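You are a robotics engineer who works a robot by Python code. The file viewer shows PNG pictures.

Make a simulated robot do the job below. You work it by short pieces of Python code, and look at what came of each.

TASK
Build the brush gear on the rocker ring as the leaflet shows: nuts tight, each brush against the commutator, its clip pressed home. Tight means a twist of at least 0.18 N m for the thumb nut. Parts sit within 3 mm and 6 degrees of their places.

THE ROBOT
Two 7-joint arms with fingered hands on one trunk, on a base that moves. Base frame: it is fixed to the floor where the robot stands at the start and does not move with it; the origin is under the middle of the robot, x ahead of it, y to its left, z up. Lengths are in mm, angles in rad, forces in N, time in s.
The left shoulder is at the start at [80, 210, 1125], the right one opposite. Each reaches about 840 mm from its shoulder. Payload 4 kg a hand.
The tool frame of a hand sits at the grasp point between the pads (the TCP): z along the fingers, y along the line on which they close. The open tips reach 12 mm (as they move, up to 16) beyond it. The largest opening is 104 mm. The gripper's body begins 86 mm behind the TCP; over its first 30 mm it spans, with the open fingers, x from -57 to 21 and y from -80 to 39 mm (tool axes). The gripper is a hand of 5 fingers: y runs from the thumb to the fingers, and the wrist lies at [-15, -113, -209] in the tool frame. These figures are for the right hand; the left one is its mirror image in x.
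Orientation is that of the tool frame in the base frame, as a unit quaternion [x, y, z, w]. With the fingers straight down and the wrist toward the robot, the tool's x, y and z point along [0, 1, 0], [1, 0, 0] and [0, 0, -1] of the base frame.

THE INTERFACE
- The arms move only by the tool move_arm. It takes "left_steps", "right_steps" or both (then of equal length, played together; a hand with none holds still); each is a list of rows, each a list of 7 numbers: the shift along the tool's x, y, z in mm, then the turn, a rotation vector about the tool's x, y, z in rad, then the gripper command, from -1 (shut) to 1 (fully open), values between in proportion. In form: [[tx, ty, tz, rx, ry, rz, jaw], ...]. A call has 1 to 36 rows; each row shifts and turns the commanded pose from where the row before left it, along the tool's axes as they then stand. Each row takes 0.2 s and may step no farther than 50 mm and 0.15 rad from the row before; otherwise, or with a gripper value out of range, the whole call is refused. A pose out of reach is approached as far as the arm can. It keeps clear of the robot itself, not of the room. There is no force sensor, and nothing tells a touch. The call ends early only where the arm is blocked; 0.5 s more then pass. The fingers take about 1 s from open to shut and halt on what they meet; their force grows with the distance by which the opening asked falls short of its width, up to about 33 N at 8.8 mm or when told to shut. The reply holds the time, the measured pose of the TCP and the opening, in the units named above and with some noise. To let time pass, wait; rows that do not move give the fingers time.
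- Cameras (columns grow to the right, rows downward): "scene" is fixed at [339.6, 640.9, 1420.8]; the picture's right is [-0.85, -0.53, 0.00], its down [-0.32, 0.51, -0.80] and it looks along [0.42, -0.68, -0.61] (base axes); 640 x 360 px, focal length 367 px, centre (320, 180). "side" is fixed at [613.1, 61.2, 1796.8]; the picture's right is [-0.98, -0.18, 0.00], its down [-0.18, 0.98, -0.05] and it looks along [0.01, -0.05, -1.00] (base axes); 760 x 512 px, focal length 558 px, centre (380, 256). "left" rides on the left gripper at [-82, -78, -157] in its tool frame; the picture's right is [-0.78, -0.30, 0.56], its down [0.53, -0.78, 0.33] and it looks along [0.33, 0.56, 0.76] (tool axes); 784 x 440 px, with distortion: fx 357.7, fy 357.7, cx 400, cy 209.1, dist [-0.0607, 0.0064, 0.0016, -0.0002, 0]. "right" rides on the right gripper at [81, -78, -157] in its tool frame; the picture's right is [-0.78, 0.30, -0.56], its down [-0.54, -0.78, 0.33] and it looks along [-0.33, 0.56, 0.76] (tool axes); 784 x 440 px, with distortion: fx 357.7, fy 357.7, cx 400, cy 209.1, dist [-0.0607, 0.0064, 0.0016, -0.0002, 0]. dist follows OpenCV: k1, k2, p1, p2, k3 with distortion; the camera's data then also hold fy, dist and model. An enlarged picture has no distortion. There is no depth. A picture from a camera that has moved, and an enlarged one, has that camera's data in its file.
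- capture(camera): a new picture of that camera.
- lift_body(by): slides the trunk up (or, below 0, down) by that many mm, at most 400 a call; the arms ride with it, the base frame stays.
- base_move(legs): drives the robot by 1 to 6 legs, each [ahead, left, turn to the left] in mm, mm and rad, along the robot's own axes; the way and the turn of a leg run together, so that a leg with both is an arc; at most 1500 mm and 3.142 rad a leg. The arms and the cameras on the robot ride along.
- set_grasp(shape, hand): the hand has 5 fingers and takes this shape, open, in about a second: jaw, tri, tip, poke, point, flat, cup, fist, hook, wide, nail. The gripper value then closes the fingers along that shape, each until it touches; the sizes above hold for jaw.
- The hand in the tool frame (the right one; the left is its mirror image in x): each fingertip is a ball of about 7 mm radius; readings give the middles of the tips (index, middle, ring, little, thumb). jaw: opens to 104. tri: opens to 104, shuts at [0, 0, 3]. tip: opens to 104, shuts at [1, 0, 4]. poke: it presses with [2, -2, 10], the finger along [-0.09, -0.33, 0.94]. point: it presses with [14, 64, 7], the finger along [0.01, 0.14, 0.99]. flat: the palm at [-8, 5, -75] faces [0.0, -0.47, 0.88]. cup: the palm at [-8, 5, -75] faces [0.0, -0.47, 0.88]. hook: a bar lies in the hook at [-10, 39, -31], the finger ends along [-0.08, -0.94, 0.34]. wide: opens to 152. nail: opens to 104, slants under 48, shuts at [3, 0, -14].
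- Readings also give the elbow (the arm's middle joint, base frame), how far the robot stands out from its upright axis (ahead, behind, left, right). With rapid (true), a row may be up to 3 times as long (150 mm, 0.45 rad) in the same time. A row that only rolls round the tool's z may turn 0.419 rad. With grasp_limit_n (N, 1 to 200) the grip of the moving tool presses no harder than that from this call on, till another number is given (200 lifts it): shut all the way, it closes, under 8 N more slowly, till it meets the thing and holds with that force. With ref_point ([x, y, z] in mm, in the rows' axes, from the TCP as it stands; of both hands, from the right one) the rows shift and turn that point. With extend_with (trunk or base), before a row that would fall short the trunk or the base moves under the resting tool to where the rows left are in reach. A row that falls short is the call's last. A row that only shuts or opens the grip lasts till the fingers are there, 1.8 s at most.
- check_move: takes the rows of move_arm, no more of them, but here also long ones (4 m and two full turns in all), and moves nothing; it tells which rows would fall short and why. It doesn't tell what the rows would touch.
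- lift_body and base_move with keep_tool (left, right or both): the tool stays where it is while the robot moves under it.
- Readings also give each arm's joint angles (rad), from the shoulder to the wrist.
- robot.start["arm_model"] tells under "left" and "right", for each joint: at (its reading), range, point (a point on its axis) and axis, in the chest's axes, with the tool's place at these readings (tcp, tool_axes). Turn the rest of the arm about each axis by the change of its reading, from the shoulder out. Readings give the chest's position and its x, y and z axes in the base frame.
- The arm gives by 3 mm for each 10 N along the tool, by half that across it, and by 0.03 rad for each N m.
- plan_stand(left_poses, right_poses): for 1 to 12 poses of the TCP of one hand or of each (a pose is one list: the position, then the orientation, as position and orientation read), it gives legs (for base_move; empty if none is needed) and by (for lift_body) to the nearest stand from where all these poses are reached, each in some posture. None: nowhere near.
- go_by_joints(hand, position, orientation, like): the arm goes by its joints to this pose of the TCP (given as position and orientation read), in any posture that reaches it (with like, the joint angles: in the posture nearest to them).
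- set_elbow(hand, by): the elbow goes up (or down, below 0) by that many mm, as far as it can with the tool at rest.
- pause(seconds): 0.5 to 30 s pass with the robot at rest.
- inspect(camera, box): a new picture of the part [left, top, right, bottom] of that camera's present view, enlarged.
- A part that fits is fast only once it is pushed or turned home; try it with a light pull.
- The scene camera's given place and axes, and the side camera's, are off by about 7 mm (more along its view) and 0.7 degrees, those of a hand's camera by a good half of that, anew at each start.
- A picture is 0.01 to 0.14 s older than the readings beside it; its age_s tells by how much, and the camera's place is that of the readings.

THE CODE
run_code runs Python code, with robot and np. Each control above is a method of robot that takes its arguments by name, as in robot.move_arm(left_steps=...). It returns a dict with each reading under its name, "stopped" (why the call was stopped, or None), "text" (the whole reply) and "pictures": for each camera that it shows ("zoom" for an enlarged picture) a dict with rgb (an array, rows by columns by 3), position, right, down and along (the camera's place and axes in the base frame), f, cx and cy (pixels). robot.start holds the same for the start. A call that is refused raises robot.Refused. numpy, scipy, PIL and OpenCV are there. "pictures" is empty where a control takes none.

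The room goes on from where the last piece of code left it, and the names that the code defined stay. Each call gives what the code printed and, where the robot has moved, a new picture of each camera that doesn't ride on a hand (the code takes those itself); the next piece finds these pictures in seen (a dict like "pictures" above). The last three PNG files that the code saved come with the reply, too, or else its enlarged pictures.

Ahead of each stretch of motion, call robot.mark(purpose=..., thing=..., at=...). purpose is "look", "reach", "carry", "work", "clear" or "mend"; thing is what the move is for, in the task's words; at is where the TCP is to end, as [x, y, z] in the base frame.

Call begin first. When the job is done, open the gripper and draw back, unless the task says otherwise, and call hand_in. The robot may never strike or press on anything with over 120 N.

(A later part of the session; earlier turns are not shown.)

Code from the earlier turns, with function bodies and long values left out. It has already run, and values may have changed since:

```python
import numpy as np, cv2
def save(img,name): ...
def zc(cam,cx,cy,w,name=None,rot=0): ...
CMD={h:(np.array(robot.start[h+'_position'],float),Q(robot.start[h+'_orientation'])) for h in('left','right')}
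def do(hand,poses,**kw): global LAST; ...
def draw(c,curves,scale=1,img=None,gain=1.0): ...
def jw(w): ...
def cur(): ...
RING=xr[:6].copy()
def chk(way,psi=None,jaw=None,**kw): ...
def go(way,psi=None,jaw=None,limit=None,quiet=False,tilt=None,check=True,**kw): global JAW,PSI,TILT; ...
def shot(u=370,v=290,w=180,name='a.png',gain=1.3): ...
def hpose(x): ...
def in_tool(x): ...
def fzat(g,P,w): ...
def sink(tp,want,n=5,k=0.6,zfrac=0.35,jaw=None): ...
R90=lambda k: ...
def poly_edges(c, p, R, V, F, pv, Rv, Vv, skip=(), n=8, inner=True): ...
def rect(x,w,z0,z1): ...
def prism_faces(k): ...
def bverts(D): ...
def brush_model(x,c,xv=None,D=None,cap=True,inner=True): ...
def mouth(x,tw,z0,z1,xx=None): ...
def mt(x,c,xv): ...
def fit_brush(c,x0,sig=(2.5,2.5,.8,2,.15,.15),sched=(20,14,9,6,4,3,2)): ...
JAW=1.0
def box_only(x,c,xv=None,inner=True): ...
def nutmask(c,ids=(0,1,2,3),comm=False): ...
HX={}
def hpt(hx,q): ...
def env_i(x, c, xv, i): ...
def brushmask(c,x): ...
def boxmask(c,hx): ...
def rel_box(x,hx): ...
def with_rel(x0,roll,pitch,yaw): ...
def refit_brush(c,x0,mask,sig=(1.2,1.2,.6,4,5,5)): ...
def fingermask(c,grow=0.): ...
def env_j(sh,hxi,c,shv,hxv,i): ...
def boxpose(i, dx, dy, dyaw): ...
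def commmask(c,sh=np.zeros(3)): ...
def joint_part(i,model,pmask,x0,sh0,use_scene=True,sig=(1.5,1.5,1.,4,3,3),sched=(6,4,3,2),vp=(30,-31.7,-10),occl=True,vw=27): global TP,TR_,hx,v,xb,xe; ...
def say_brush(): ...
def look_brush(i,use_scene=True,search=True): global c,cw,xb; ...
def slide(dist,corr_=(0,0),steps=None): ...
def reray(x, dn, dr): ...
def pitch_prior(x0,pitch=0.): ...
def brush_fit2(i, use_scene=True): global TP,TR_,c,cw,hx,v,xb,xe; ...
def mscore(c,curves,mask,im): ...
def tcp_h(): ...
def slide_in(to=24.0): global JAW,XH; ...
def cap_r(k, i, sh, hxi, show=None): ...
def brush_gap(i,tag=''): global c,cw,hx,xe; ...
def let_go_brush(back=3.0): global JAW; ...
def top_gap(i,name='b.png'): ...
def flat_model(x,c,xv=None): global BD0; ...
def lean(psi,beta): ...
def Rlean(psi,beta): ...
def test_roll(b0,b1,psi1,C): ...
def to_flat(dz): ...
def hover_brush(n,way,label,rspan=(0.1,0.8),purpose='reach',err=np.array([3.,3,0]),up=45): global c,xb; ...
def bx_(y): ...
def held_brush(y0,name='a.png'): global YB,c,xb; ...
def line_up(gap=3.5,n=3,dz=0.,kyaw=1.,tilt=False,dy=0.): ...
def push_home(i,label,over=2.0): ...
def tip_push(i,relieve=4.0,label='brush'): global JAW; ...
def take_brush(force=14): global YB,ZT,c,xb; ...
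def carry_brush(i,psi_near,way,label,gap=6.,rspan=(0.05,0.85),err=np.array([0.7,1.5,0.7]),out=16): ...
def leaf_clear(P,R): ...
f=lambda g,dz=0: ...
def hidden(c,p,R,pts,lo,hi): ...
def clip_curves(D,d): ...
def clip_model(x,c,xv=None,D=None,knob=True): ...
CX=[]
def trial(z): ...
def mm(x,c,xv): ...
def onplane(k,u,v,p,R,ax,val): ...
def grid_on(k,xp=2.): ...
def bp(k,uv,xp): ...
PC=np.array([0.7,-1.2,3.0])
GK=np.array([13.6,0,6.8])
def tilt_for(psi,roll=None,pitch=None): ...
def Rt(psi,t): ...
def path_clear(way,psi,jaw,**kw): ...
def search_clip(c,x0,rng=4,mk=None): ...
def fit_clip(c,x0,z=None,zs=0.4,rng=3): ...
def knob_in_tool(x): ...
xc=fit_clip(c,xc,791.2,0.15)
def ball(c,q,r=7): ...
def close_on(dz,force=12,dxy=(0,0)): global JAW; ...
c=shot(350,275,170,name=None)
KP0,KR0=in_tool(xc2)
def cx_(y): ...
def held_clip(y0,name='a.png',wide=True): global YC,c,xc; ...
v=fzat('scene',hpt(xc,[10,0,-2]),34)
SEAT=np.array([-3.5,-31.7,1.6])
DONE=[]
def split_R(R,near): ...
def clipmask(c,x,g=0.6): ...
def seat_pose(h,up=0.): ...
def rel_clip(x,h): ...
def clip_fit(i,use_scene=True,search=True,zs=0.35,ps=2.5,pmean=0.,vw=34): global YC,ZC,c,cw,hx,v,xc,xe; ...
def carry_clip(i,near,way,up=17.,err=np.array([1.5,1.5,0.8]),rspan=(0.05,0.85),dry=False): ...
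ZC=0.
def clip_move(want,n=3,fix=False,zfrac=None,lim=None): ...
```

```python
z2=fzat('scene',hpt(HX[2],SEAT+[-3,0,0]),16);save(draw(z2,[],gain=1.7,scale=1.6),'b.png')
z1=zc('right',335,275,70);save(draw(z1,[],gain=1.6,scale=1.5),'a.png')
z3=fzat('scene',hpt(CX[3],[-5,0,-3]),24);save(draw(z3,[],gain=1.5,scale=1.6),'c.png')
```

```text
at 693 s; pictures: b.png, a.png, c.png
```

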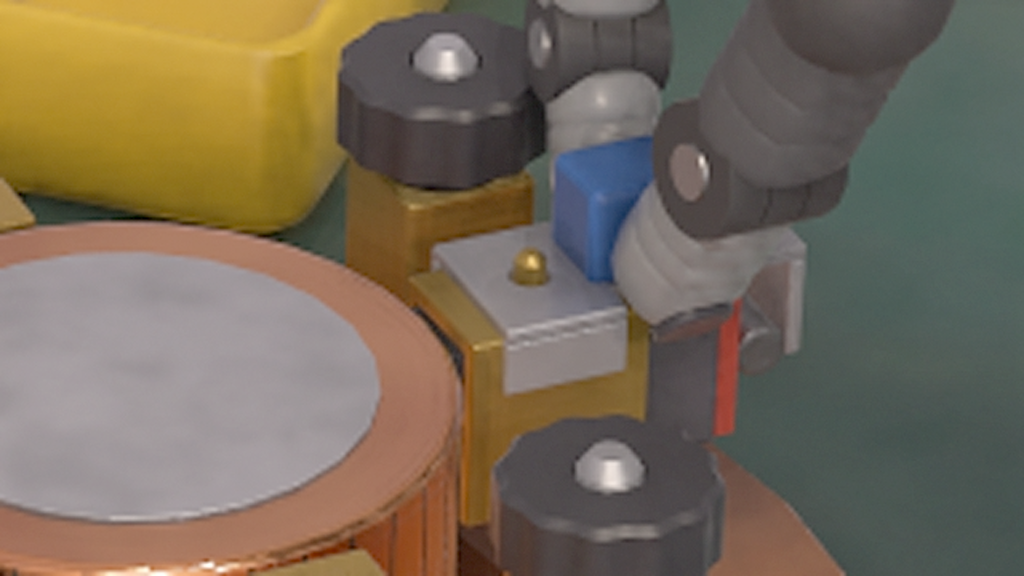

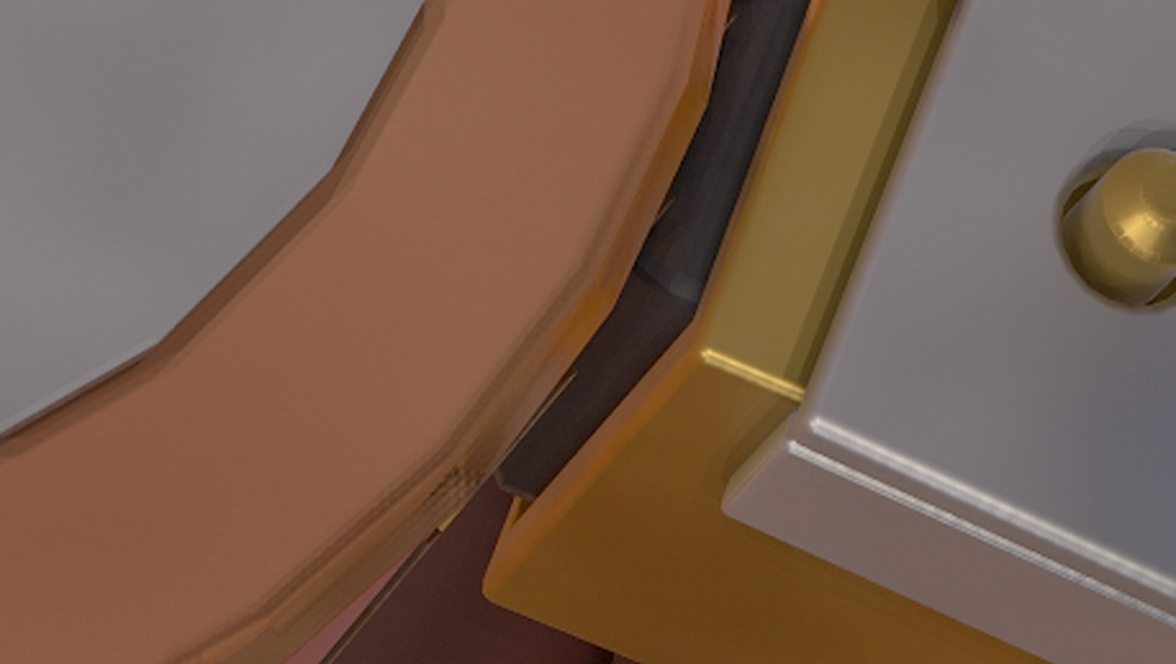

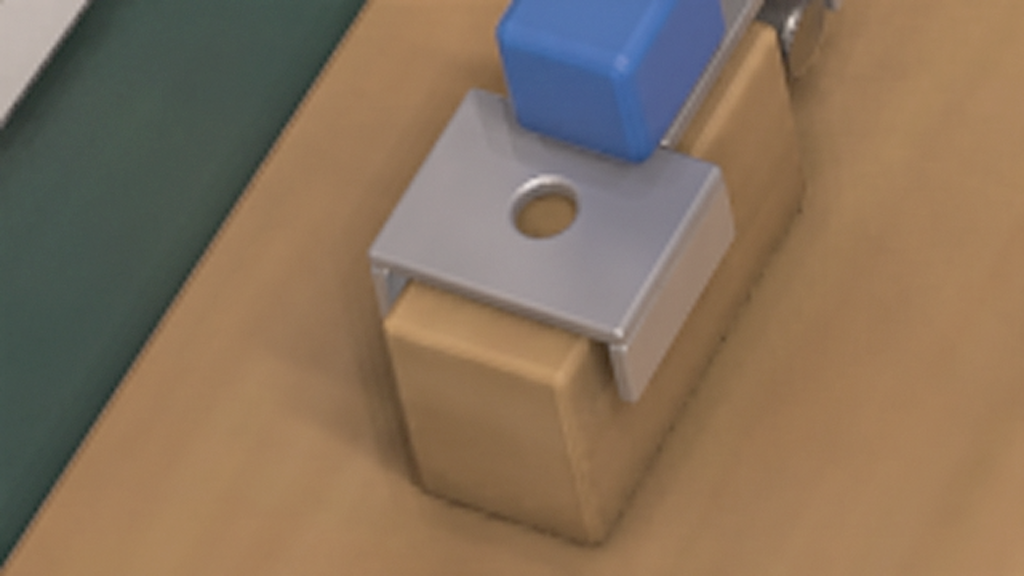

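```python
zb0=z2
go([cur()+[0,0,-5.0]],minn=3,limit=26)
d,a=clip_fit(2,zs=2.5,ps=5)
z2=fzat('scene',hpt(HX[2],SEAT+[-3,0,0]),16);save(np.vstack([draw(zb0,[],gain=1.7,scale=1.6)[170:470],draw(z2,[],gain=1.7,scale=1.6)[170:470]]),'b.png')
```

```text
t 693.6 P [ 797.5 -230.3  840.5] err [-0.4  0.7  9.2] rot err deg [ 0.17 -0.8  -0.75] w 8.1 tips [0.9, 11.4, 3.4] [-0.1, -8.7, 1.4] elbow [444.2, -291.7, 846.3] q [ 1.57  0.39 -1.45  2.18 -0.03 -1.59  0.9 ]
fit n 502 of 1136 med 0.38 inl 0.82
YC [ 0.92  0.51 -2.3   0.01 -1.14 -1.76] env [-0.27  0.22  1.38 -0.82  0.06 -0.34 -0.03 -0.06  0.07]
clip from seat [ 0.07 -0.18  0.86] roll pitch yaw [ 0.7 -0.3 -2.1]
at 694 s; pictures: scene, side, a.png, b.png
```

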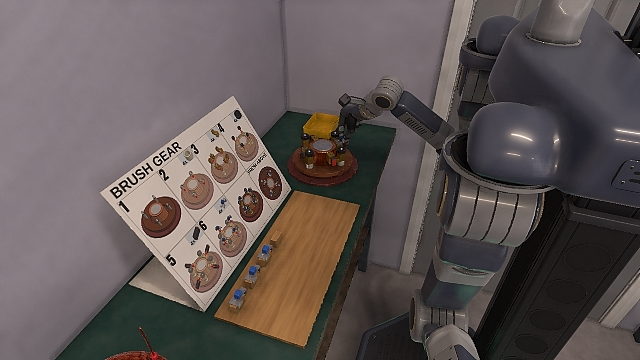

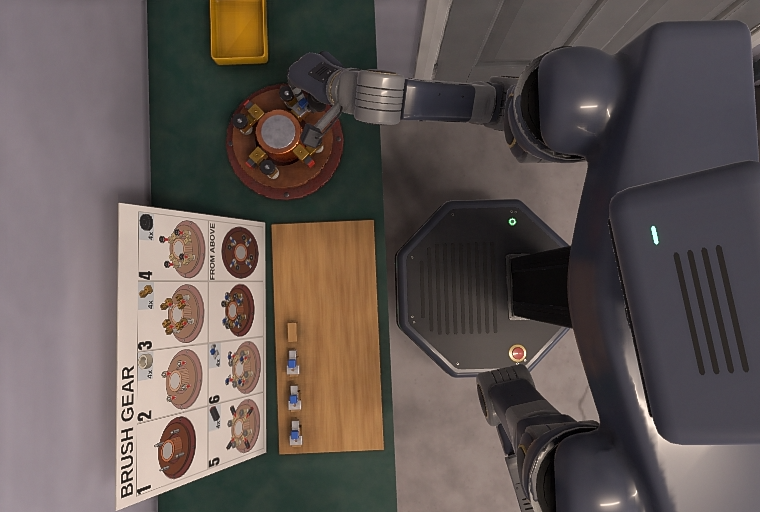

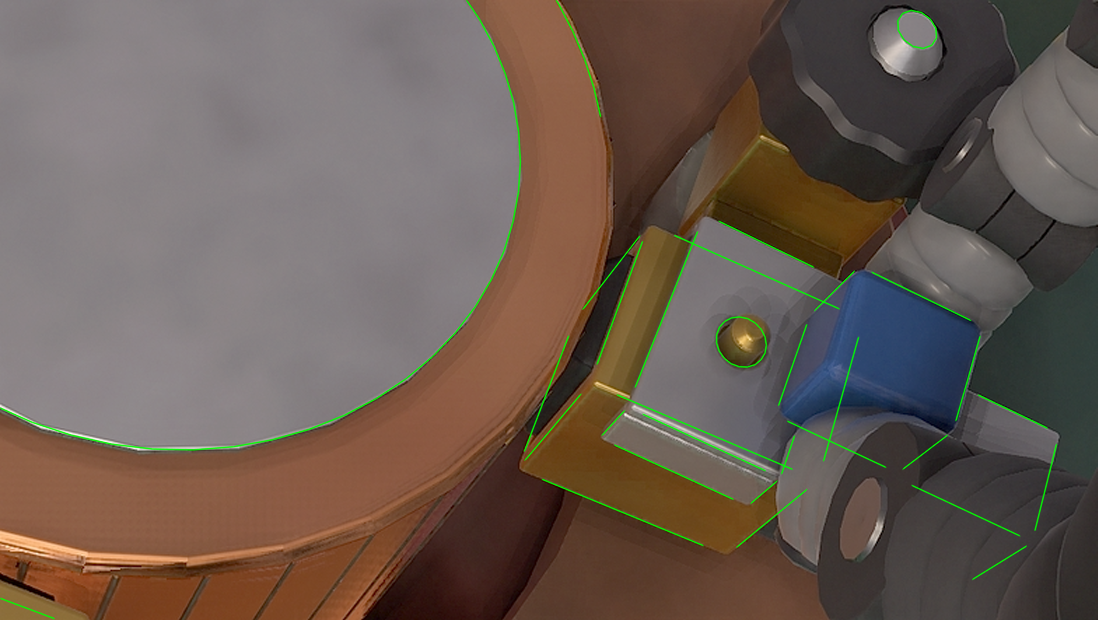

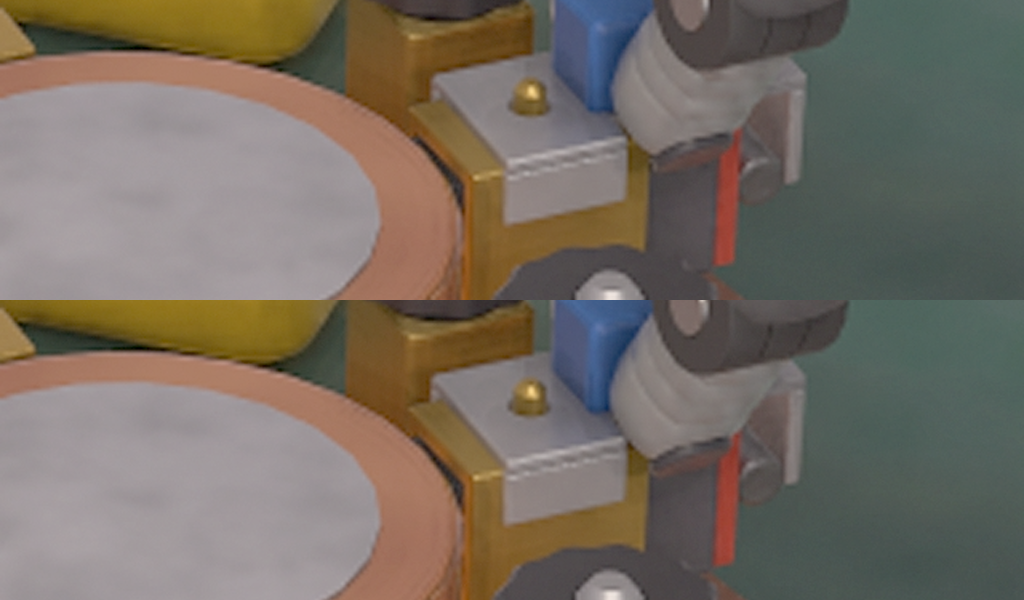

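```python
go([cur()+[0,0,12.0]],minn=4,limit=8)
d,a=clip_fit(2,zs=2.5,ps=5)
z2=fzat('scene',hpt(HX[2],SEAT+[-3,0,0]),16);save(np.vstack([draw(zb0,[],gain=1.7,scale=1.6)[120:420],draw(z2,[],gain=1.7,scale=1.6)[120:420]]),'b.png')
```

```text
t 694.9 P [ 797.8 -230.9  843.6] err [-0.1  0.1  0.3] rot err deg [ 0.22  0.13 -0.85] w 8.5 tips [0.9, 11.4, 3.4] [-0.1, -11.2, 3.4] elbow [455.8, -296.6, 851.0] q [ 1.51  0.41 -1.4   2.18 -0.   -1.63  0.92]
fit n 499 of 1136 med 0.43 inl 0.82
YC [-0.3  -0.21 -0.22  0.93 -0.98 -1.55] env [-0.14  0.64  0.5  -0.66  0.02  0.16 -0.   -0.05  0.06]
clip from seat [-0.08 -0.04  0.77] roll pitch yaw [ 0.5 -0.6 -2.5]
at 695 s; pictures: scene, side, a.png, b.png
```

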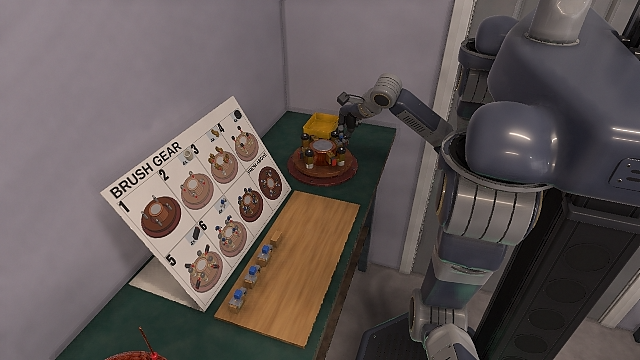

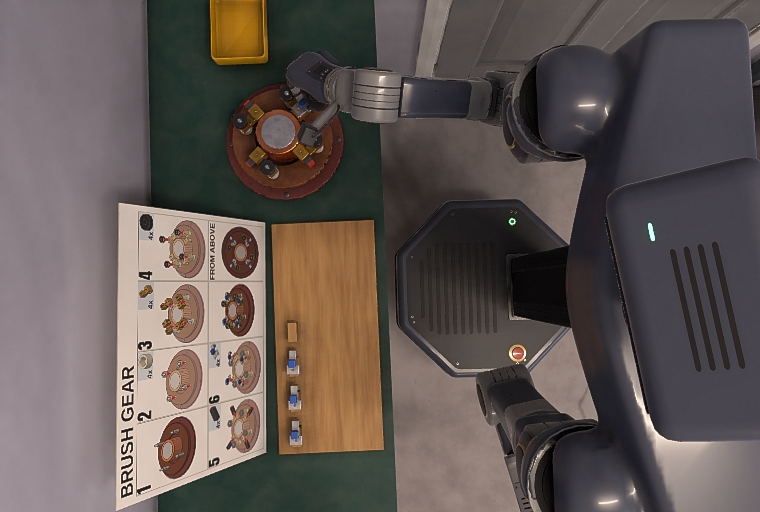

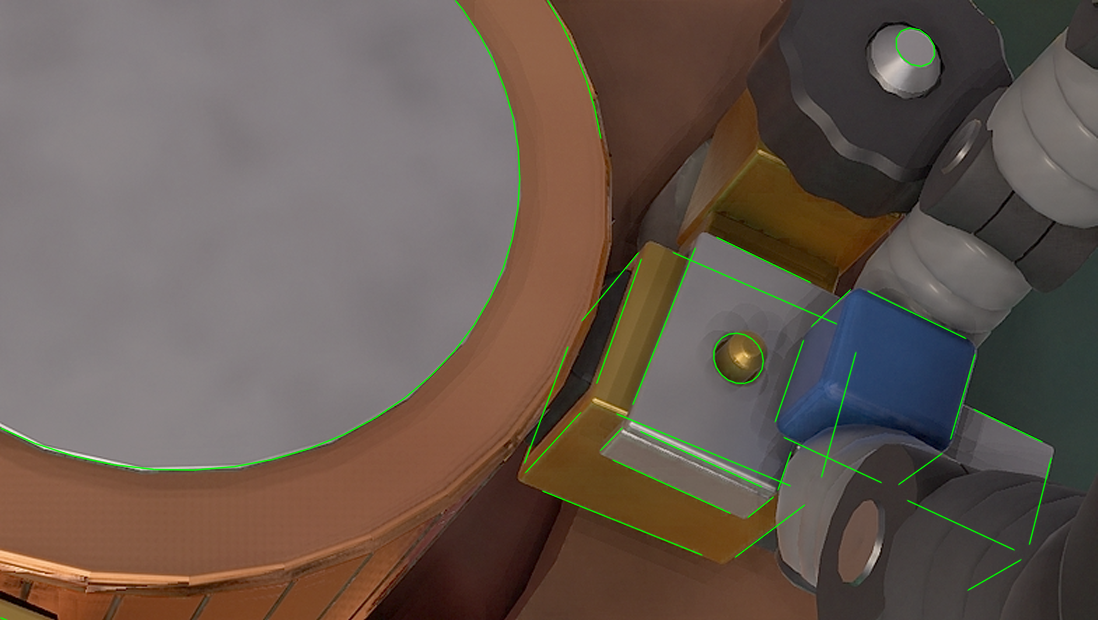

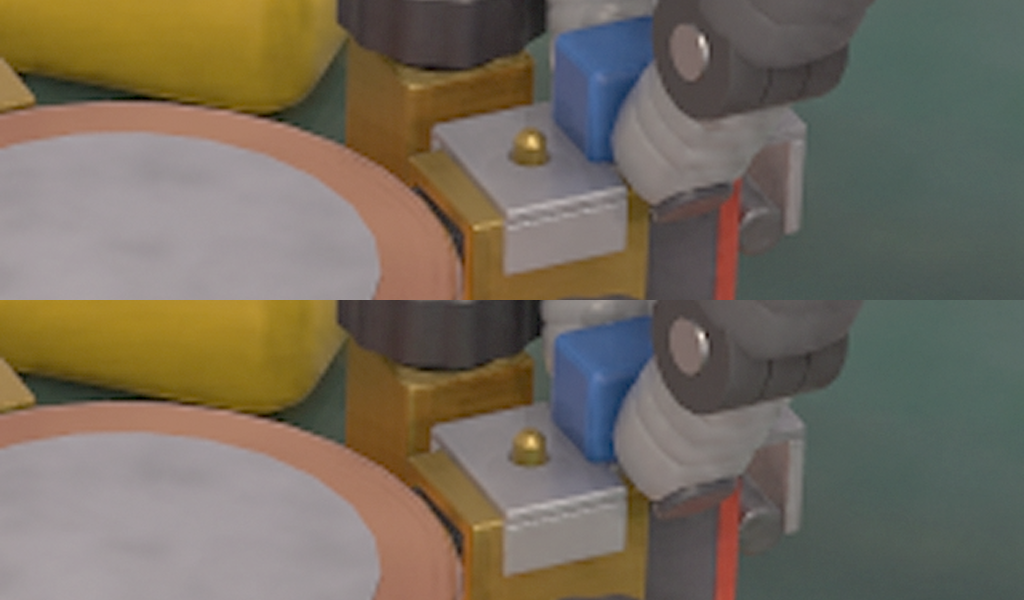

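```python
go([cur()+[0,0,2.5]],minn=2,limit=4)
d,a=clip_fit(2,zs=2.5,ps=5)
z2=fzat('scene',hpt(HX[2],SEAT+[-3,0,0]),16);save(np.vstack([draw(zb0,[],gain=1.7,scale=1.6)[120:420],draw(z2,[],gain=1.7,scale=1.6)[120:420]]),'b.png')
```

```text
t 695.8 P [ 797.8 -229.8  845.7] err [-0.1  1.2 -0.1] rot err deg [ 0.35  0.07 -0.59] w 7.6 tips [1.0, 12.7, 3.9] [1.0, -11.2, 3.1] elbow [454.9, -297.2, 849.2] q [ 1.5   0.42 -1.39  2.19  0.   -1.64  0.92]
fit n 513 of 1137 med 0.39 inl 0.81
YC [-0.73 -0.58  2.11  1.13 -1.09 -1.67] env [-1.06  0.93  0.76 -0.79  0.06 -0.51 -0.09 -0.06  0.01]
clip from seat [ 0.01 -0.07  0.85] roll pitch yaw [ 0.9 -0.6 -1.8]
at 696 s; pictures: scene, side, a.png, b.png
```

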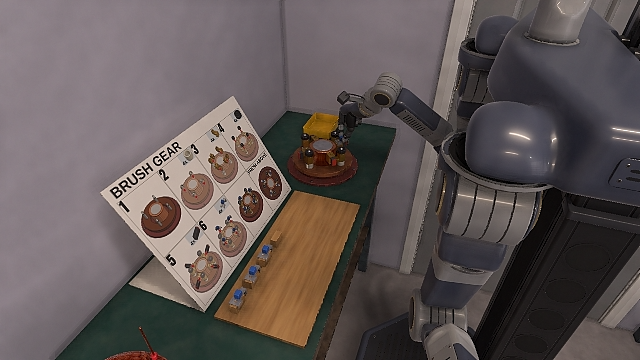

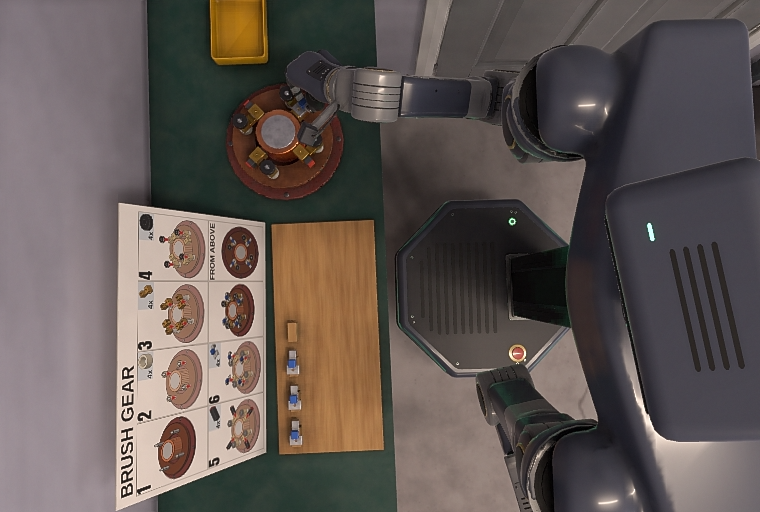

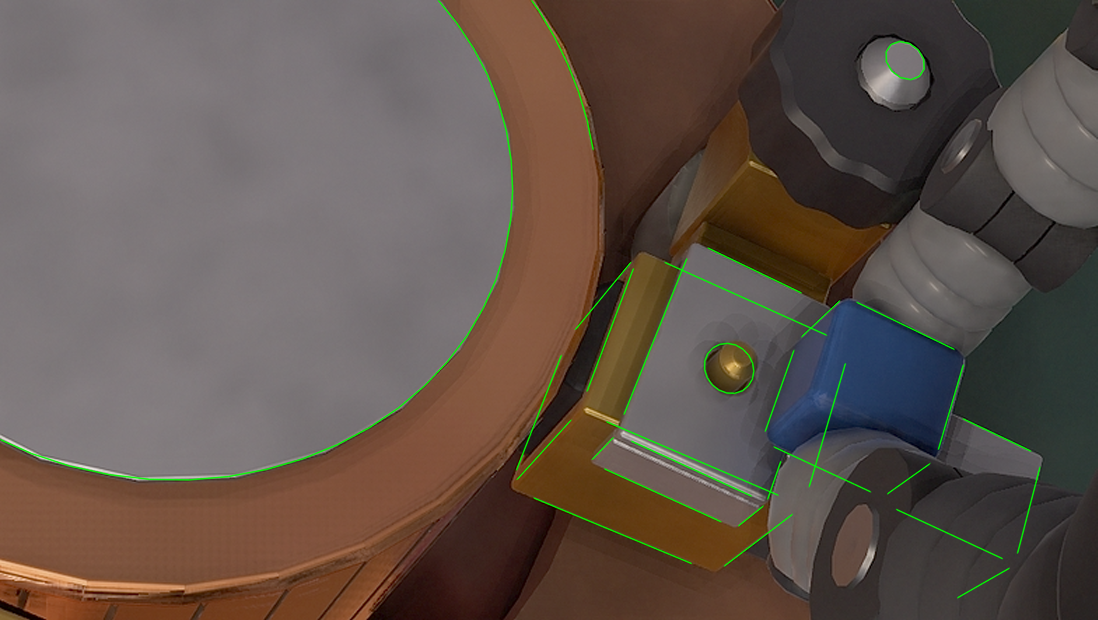

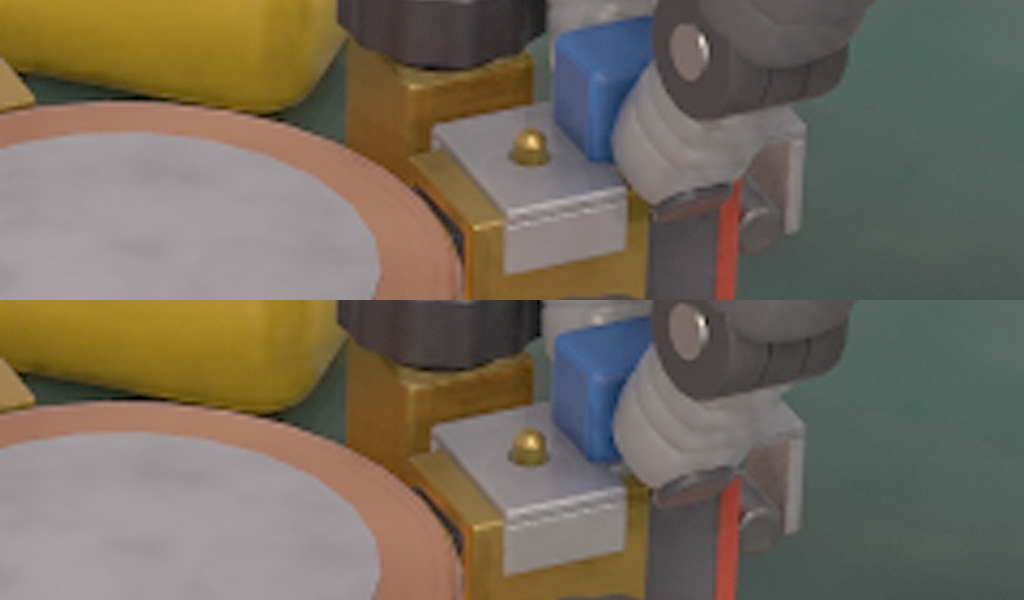

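```python
DONE.append(2);SEATED={2:(d.copy(),a.copy(),xe.copy())}
def let_clip(label):
    global JAW
    o=hpose(hx)[1][:,0];p=cur();R=CMD['right'][1]
    robot.mark(purpose='clear',thing=label,at=(p+[0,0,18]).round(1).tolist())
    do('right',[(p+[0,0,0.5],R,jw(15)),(p+[0,0,3]+o*0.5,R,jw(15)),(p+[0,0,9]+o*1.5,R,jw(15)),(p+[0,0,18]+o*2,R,jw(15))],grasp_limit_n=4);JAW=jw(15)
def hover_clip(j,way,label,err=np.array([5.8,0.3,1.8]),rspan=(0.1,0.8),dry=False):
    global c,xc
    psi=CX[j][3]+90+0.0;t=tilt_for(psi);g=hpt(CX[j],GK)-Rt(psi,t)@PC;hov=g+[0,0,21]-err;w=way+[hov+[-3,-8,42],hov]
    if dry: print(chk(w,psi,jw(26),tilt=t,rspan=rspan),min(path_clear(w,psi,jw(26),tilt=t,rspan=rspan)[1]));return
    robot.mark(purpose='reach',thing=label,at=g.round(1).tolist())
    go(w,psi,jw(26),tilt=t,rspan=rspan,jspan=(0.3,0.7),limit=200,step=36)
    c=shot(365,280,190,name=None);xc=fit_clip(c,CX[j]+[-0.5,2,0,0,0,0],791.2,0.15,rng=4.5);print(xc.round(2),knob_in_tool(xc).round(2));save(draw(c,clip_model(xc,c),gain=1.3,scale=1.2),'a.png')
CX[1][3]=-77.5
let_clip('first clip')
way=[cur()+[-3,5,28],[770,-50,897]]
hover_clip(1,way,'second clip')
u=fzat('side',RING[:3],120);save(draw(u,[],gain=1.7,scale=1.4),'b.png')
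z2=fzat('scene',hpt(HX[2],SEAT+[8,0,0]),30);save(draw(z2,[],gain=1.7,scale=1.6),'c.png')
```

```text
t 702.7 P [745.8 218.9 823.2] err [8.1 0.5 2.9] rot err deg [-0.07  0.1  -0.67] w 22.8 tips [0.0, 19.5, 3.3] [0.5, -21.0, 4.7] elbow [654.5, -139.0, 918.0] q [-0.05  0.84 -1.21  1.61  0.14 -1.56  1.37]
fit n 98 of 126 med 0.46 inl 0.87
[738.95 235.76 791.19 -78.53   0.25  -0.23] [-0.91 -4.45 25.36]
at 703 s; pictures: scene, side, a.png, b.png, c.png
```

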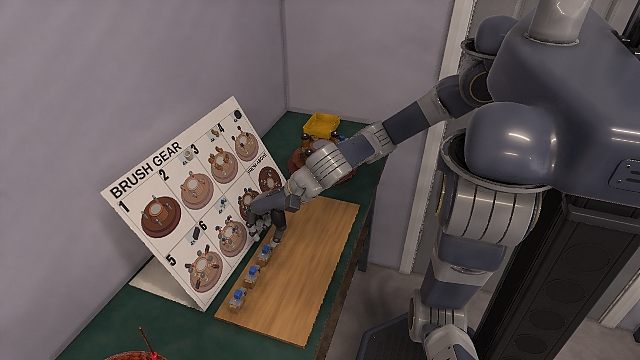

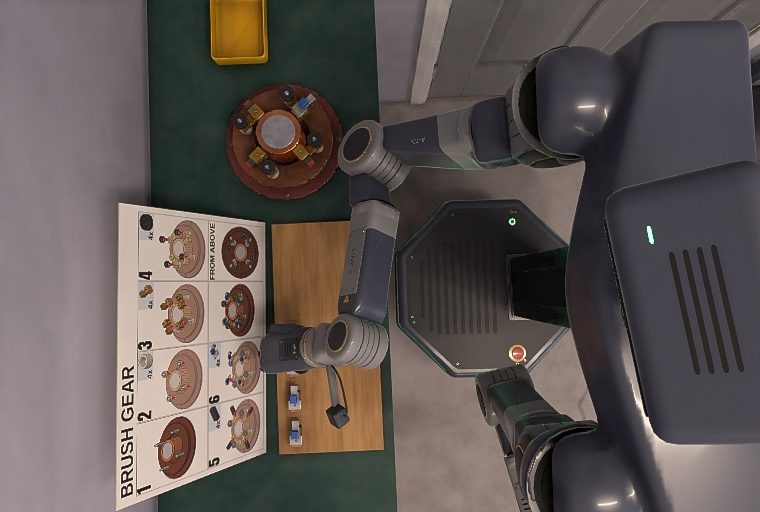

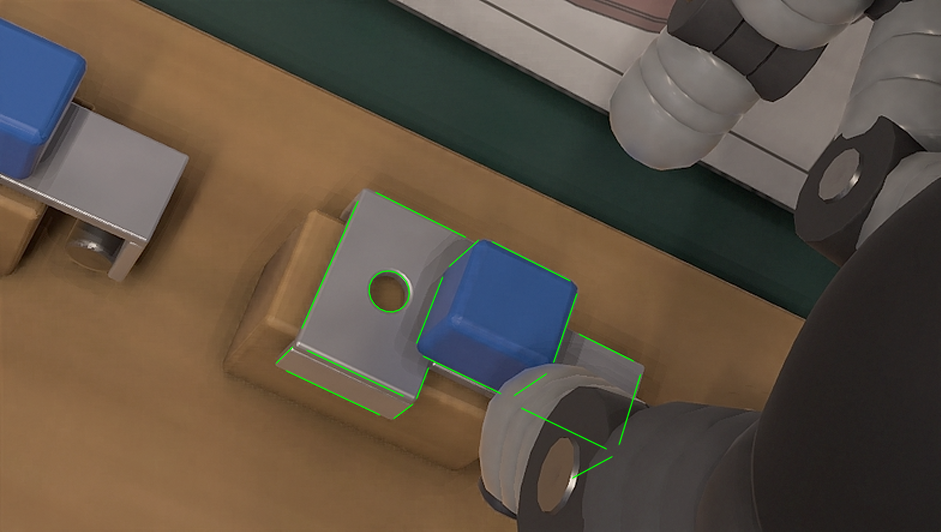

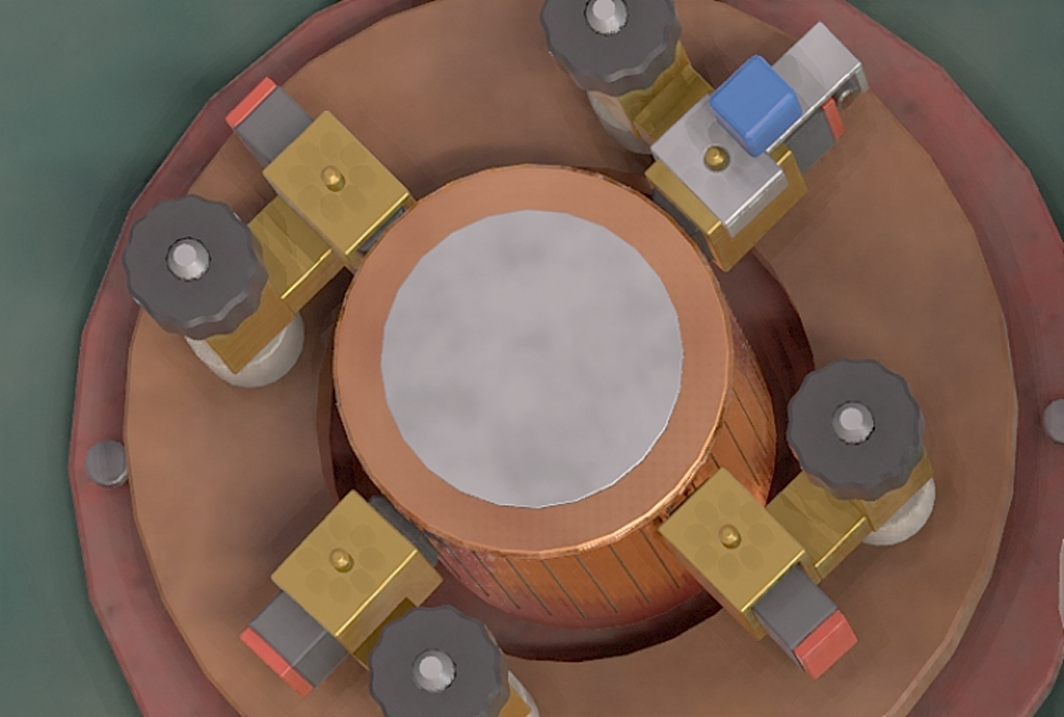

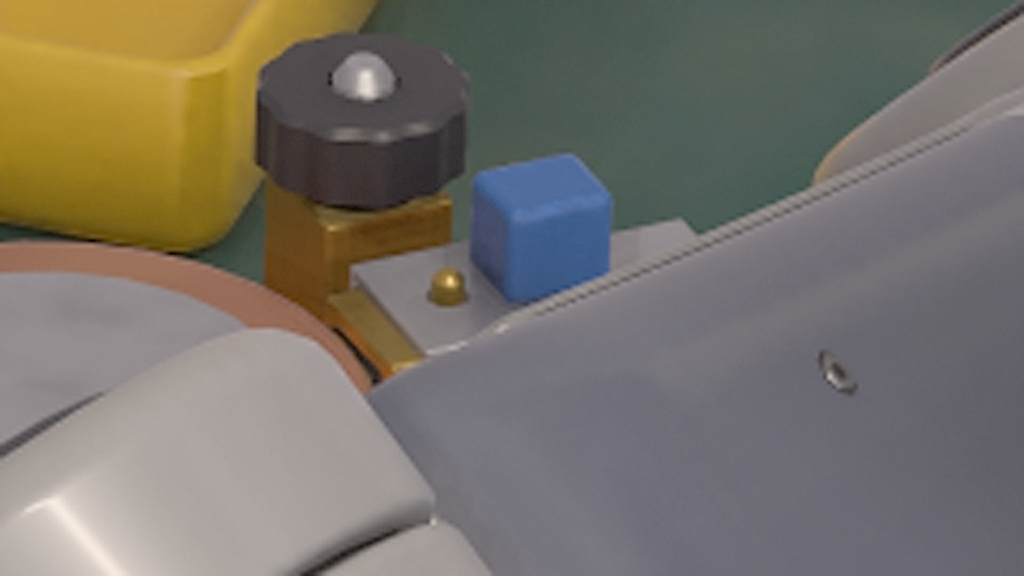

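```python
for i in (0,1,3): top_gap(i,None)
def take_clip(j,force=12):
    global c,xc,KP0,KR0,ZC,YC,v
    sink(knob_in_tool(xc),PC+[0,0.7,0.4],k=0.0,n=5)
    c=shot(350,275,170,name=None);xc=fit_clip(c,xc,791.2,0.15);tp=knob_in_tool(xc);print('knob point in tool',tp.round(2))
    e=tp-(PC+[0,0.7,0.0]);dw=CMD['right'][1]@e
    if np.abs(e).max()>2.5: raise RuntimeError('off')
    if abs(e[0])<0.7 and abs(e[1])<1.5: dw[:2]=0
    if abs(dw[2])<0.5: dw[2]=0
    close_on(-dw[2],force,dw[:2])
    c=shot(350,275,170,name=None);xc=fit_clip(c,xc,791.2,0.4,rng=2);print(xc.round(2),'knob point in tool',knob_in_tool(xc).round(2))
    KP0,KR0=in_tool(xc);ZC=0.;YC=np.zeros(6)
    save(draw(c,clip_model(xc,c),gain=1.3,scale=1.2),'a.png');v=fzat('scene',hpt(CX[j],GK),34);save(draw(v,[],gain=1.5,scale=1.3),'b.png')
take_clip(1)
```

```text
top camera: cap radius [76.55 79.65 18.3 ]
top camera: cap radius [76.29 83.13 19.15]
top camera: cap radius [76.77 81.2  18.9 ]
t 703.9 P [741.9 221.  800.1] err [7.1 1.  2. ] rot err deg [-0.07  0.1  -0.67] w 22.8 tips [0.0, 19.5, 3.3] [0.5, -21.0, 4.7] elbow [649.1, -143.1, 910.1] q [-0.05  0.79 -1.24  1.58  0.1  -1.5   1.38]
fit n 122 of 126 med 0.51 inl 0.68
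knob point in tool [ 1.22 -1.66  2.37]
t 706.0 P [741.3 221.8 801.4] err [6.5 1.8 2.6] rot err deg [-0.07  0.1  -0.67] w 6.2 tips [1.2, 11.3, 4.2] [-0.1, -10.3, 3.0] elbow [644.9, -143.0, 909.6] q [-0.05  0.8  -1.23  1.58  0.1  -1.51  1.38]
fit n 78 of 126 med 0.35 inl 0.82
[738.46 236.89 791.18 -74.32  -0.54   0.3 ] knob point in tool [ 1.15 -0.12  2.74]
at 706 s; pictures: scene, side, a.png, b.png
```

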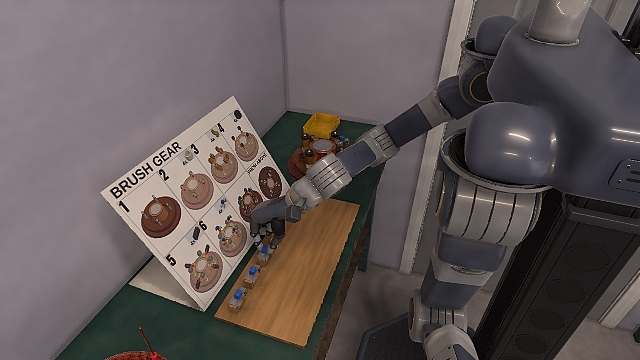

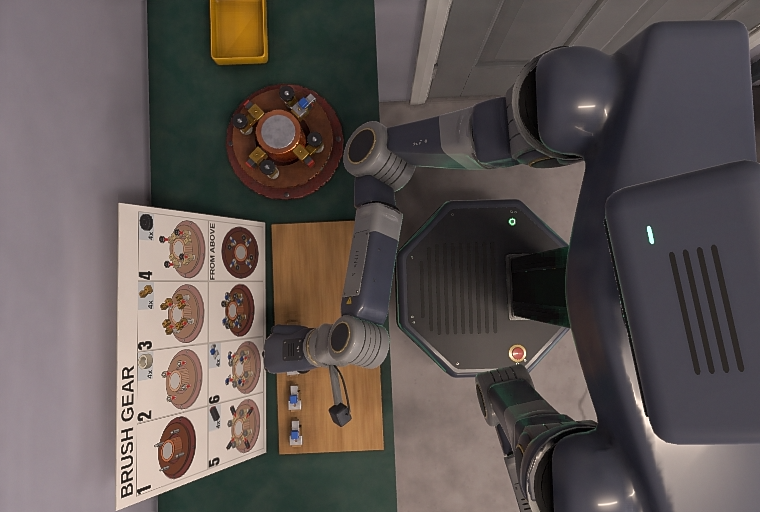

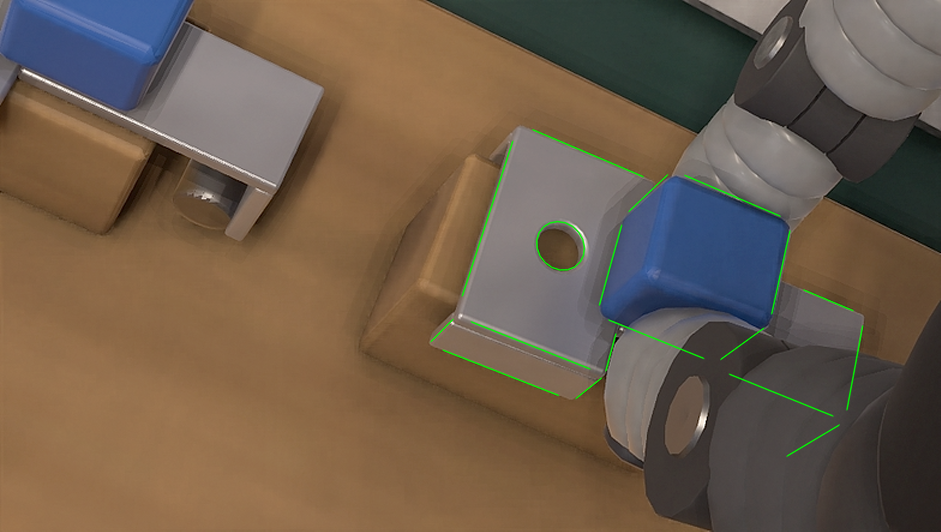

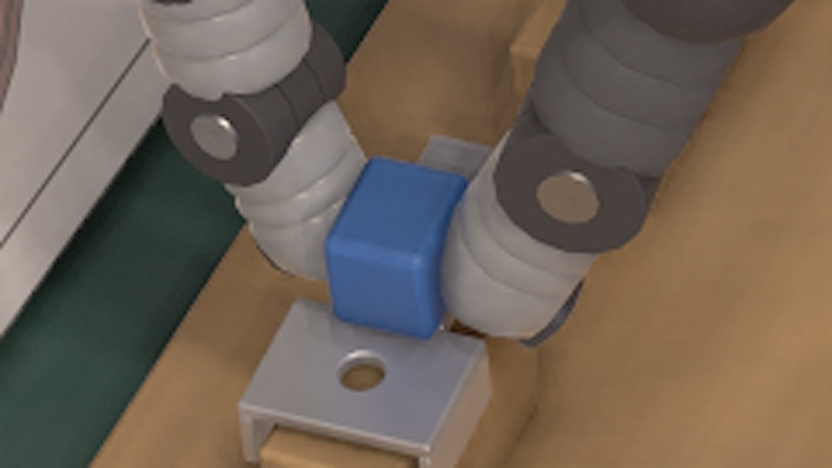

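```python
robot.mark(purpose='carry',thing='second clip onto its brush box',at=[894,-210,842])
go([cur()+[0,0,22]],minn=4,quiet=True)
held_clip(np.zeros(6),name=None)
way=[cur()+[0,-12,35],[815,-50,899]]
carry_clip(1,55,way,up=15.5,err=np.array([1.5,1.,1.]),dry=True)
carry_clip(1,55,way,up=15.5,err=np.array([1.5,1.,1.]))
d,a=clip_fit(1)
```

```text
fit n 80 of 126 med 0.33 inl 0.86
held [-0.12  0.1   0.12 -0.17  0.1   0.14] pose [737.41 236.52 812.14 -74.1   -0.63   0.54]
Traceback (most recent call last):
  File "code256", line 4, in <module>
    held_clip(np.zeros(6),name=None)
    ~~~~~~~~~^^^^^^^^^^^^^^^^^^^^^^^
  File "code244", line 13, in held_clip
    YC=y;xc=cx_(y);print('held',y.round(2),'pose',xc.round(2));save(draw(c,clip_model(xc,c),gain=1.4,scale=1.3),name)
                                                               ~~~~^^^^^^^^^^^^^^^^^^^^^^^^^^^^^^^^^^^^^^^^^^^^^^^^^^
  File "code1", line 4, in save
    def save(img,name): Image.fromarray(img).save(name)
                        ~~~~~~~~~~~~~~~~~~~~~~~~~^^^^^^
ValueError: unknown file extension:
at 707 s; pictures: scene, side, 1353_zoom.png
```

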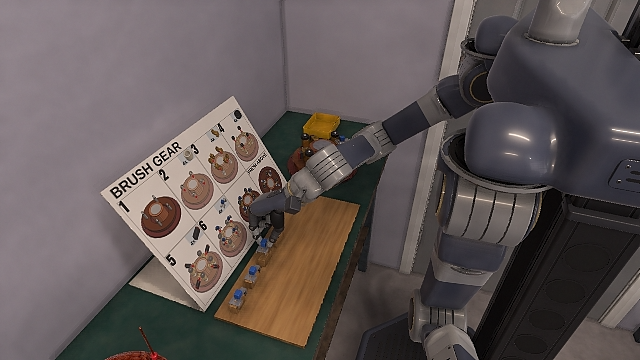

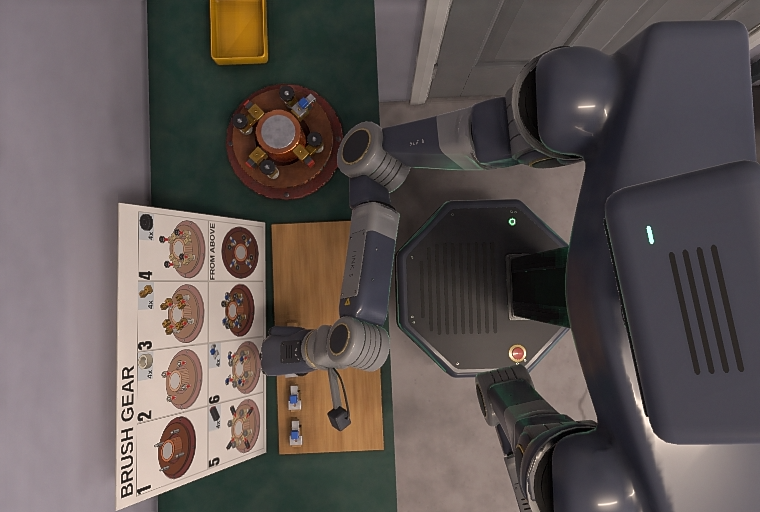

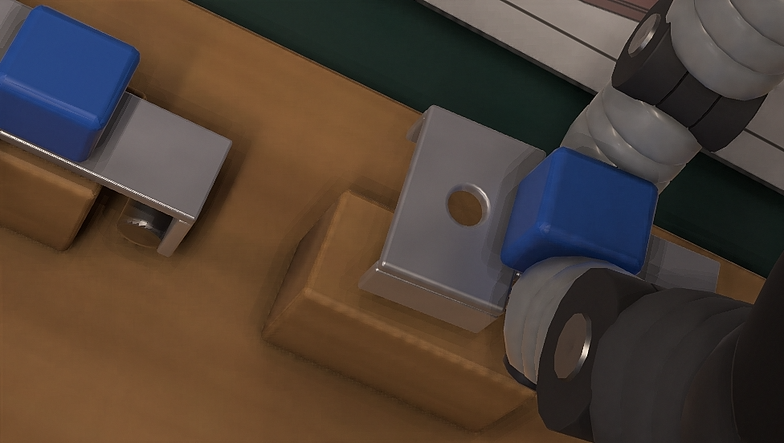

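```python
way=[cur()+[0,-12,35],[815,-50,899]]
carry_clip(1,55,way,up=16,err=np.array([1.5,1.,1.]),dry=True)
carry_clip(1,55,way,up=16,err=np.array([1.5,1.,1.]))
d,a=clip_fit(1)
```

```text
[ 892.47925107 -212.25886549  855.56063705] 51.52283006916864 [10.03702595  5.47818779] True 70.0
t 711.8 P [ 894.9 -214.1  855.5] err [ 2.4 -1.8 -0.1] rot err deg [ 0.22  0.14 -1.12] w 6.3 tips [0.9, 9.7, 3.6] [1.3, -10.2, 3.1] elbow [571.4, -379.2, 943.9] q [ 1.12  0.96 -0.94  1.31  1.4  -1.48 -0.69]
fit n 483 of 1089 med 0.41 inl 0.83
YC [ 0.08 -0.27 -0.07  0.75  1.28 -0.41] env [ 1.33 -0.04  1.09 -0.4   0.07  0.02 -0.27 -0.02 -0.21]
clip from seat [ 0.77 -2.25 15.33] roll pitch yaw [ 0.9  1.5 -1.7]
at 712 s; pictures: scene, side, a.png, b.png
```

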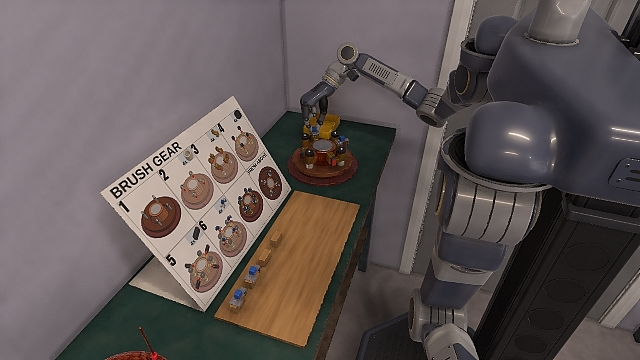

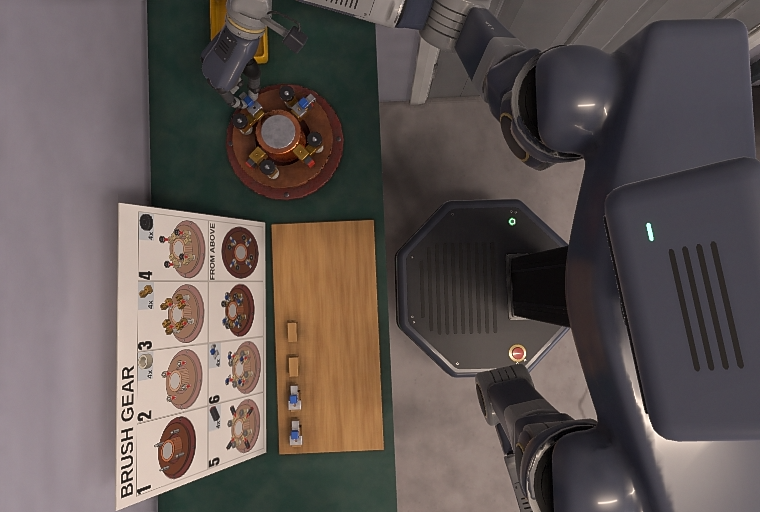

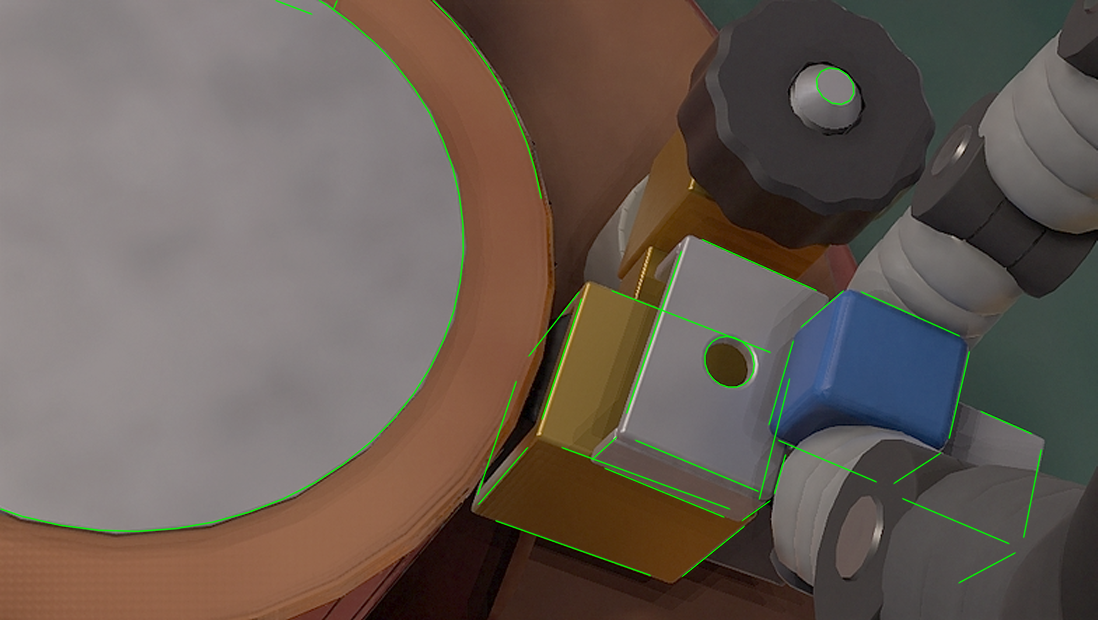

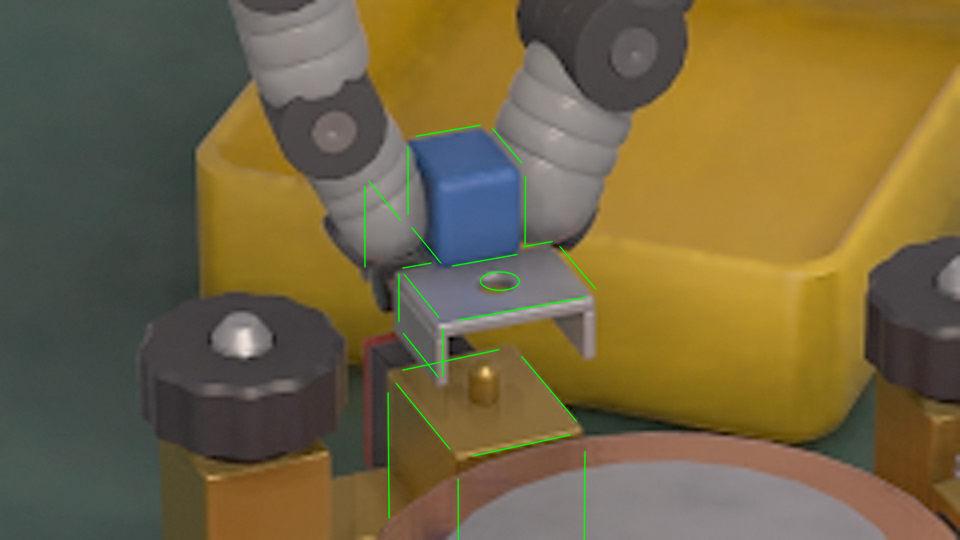

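```python
clip_move([0.7,-0.1,10.4],n=3,fix=(0.5,0.8,0.8))
d,a=clip_fit(1)
```

```text
t 712.7 P [ 895.1 -210.5  852.3] err [ 1.4 -0.5  1.3] rot err deg [ 0.07  0.14 -0.93] w 6.3 tips [0.9, 9.7, 3.6] [1.3, -10.2, 3.1] elbow [572.6, -372.5, 941.0] q [ 1.12  0.95 -0.95  1.32  1.39 -1.47 -0.71]
fit n 482 of 1092 med 0.32 inl 0.84
YC [-0.11 -0.05  0.34  0.67  0.73 -0.57] env [ 0.33 -0.47  0.63 -0.46  0.11  0.05 -0.05  0.11 -0.21]
clip from seat [ 0.07  0.52 10.42] roll pitch yaw [ 0.6 -0.5 -0.4]
at 713 s; pictures: scene, side, a.png, b.png
```

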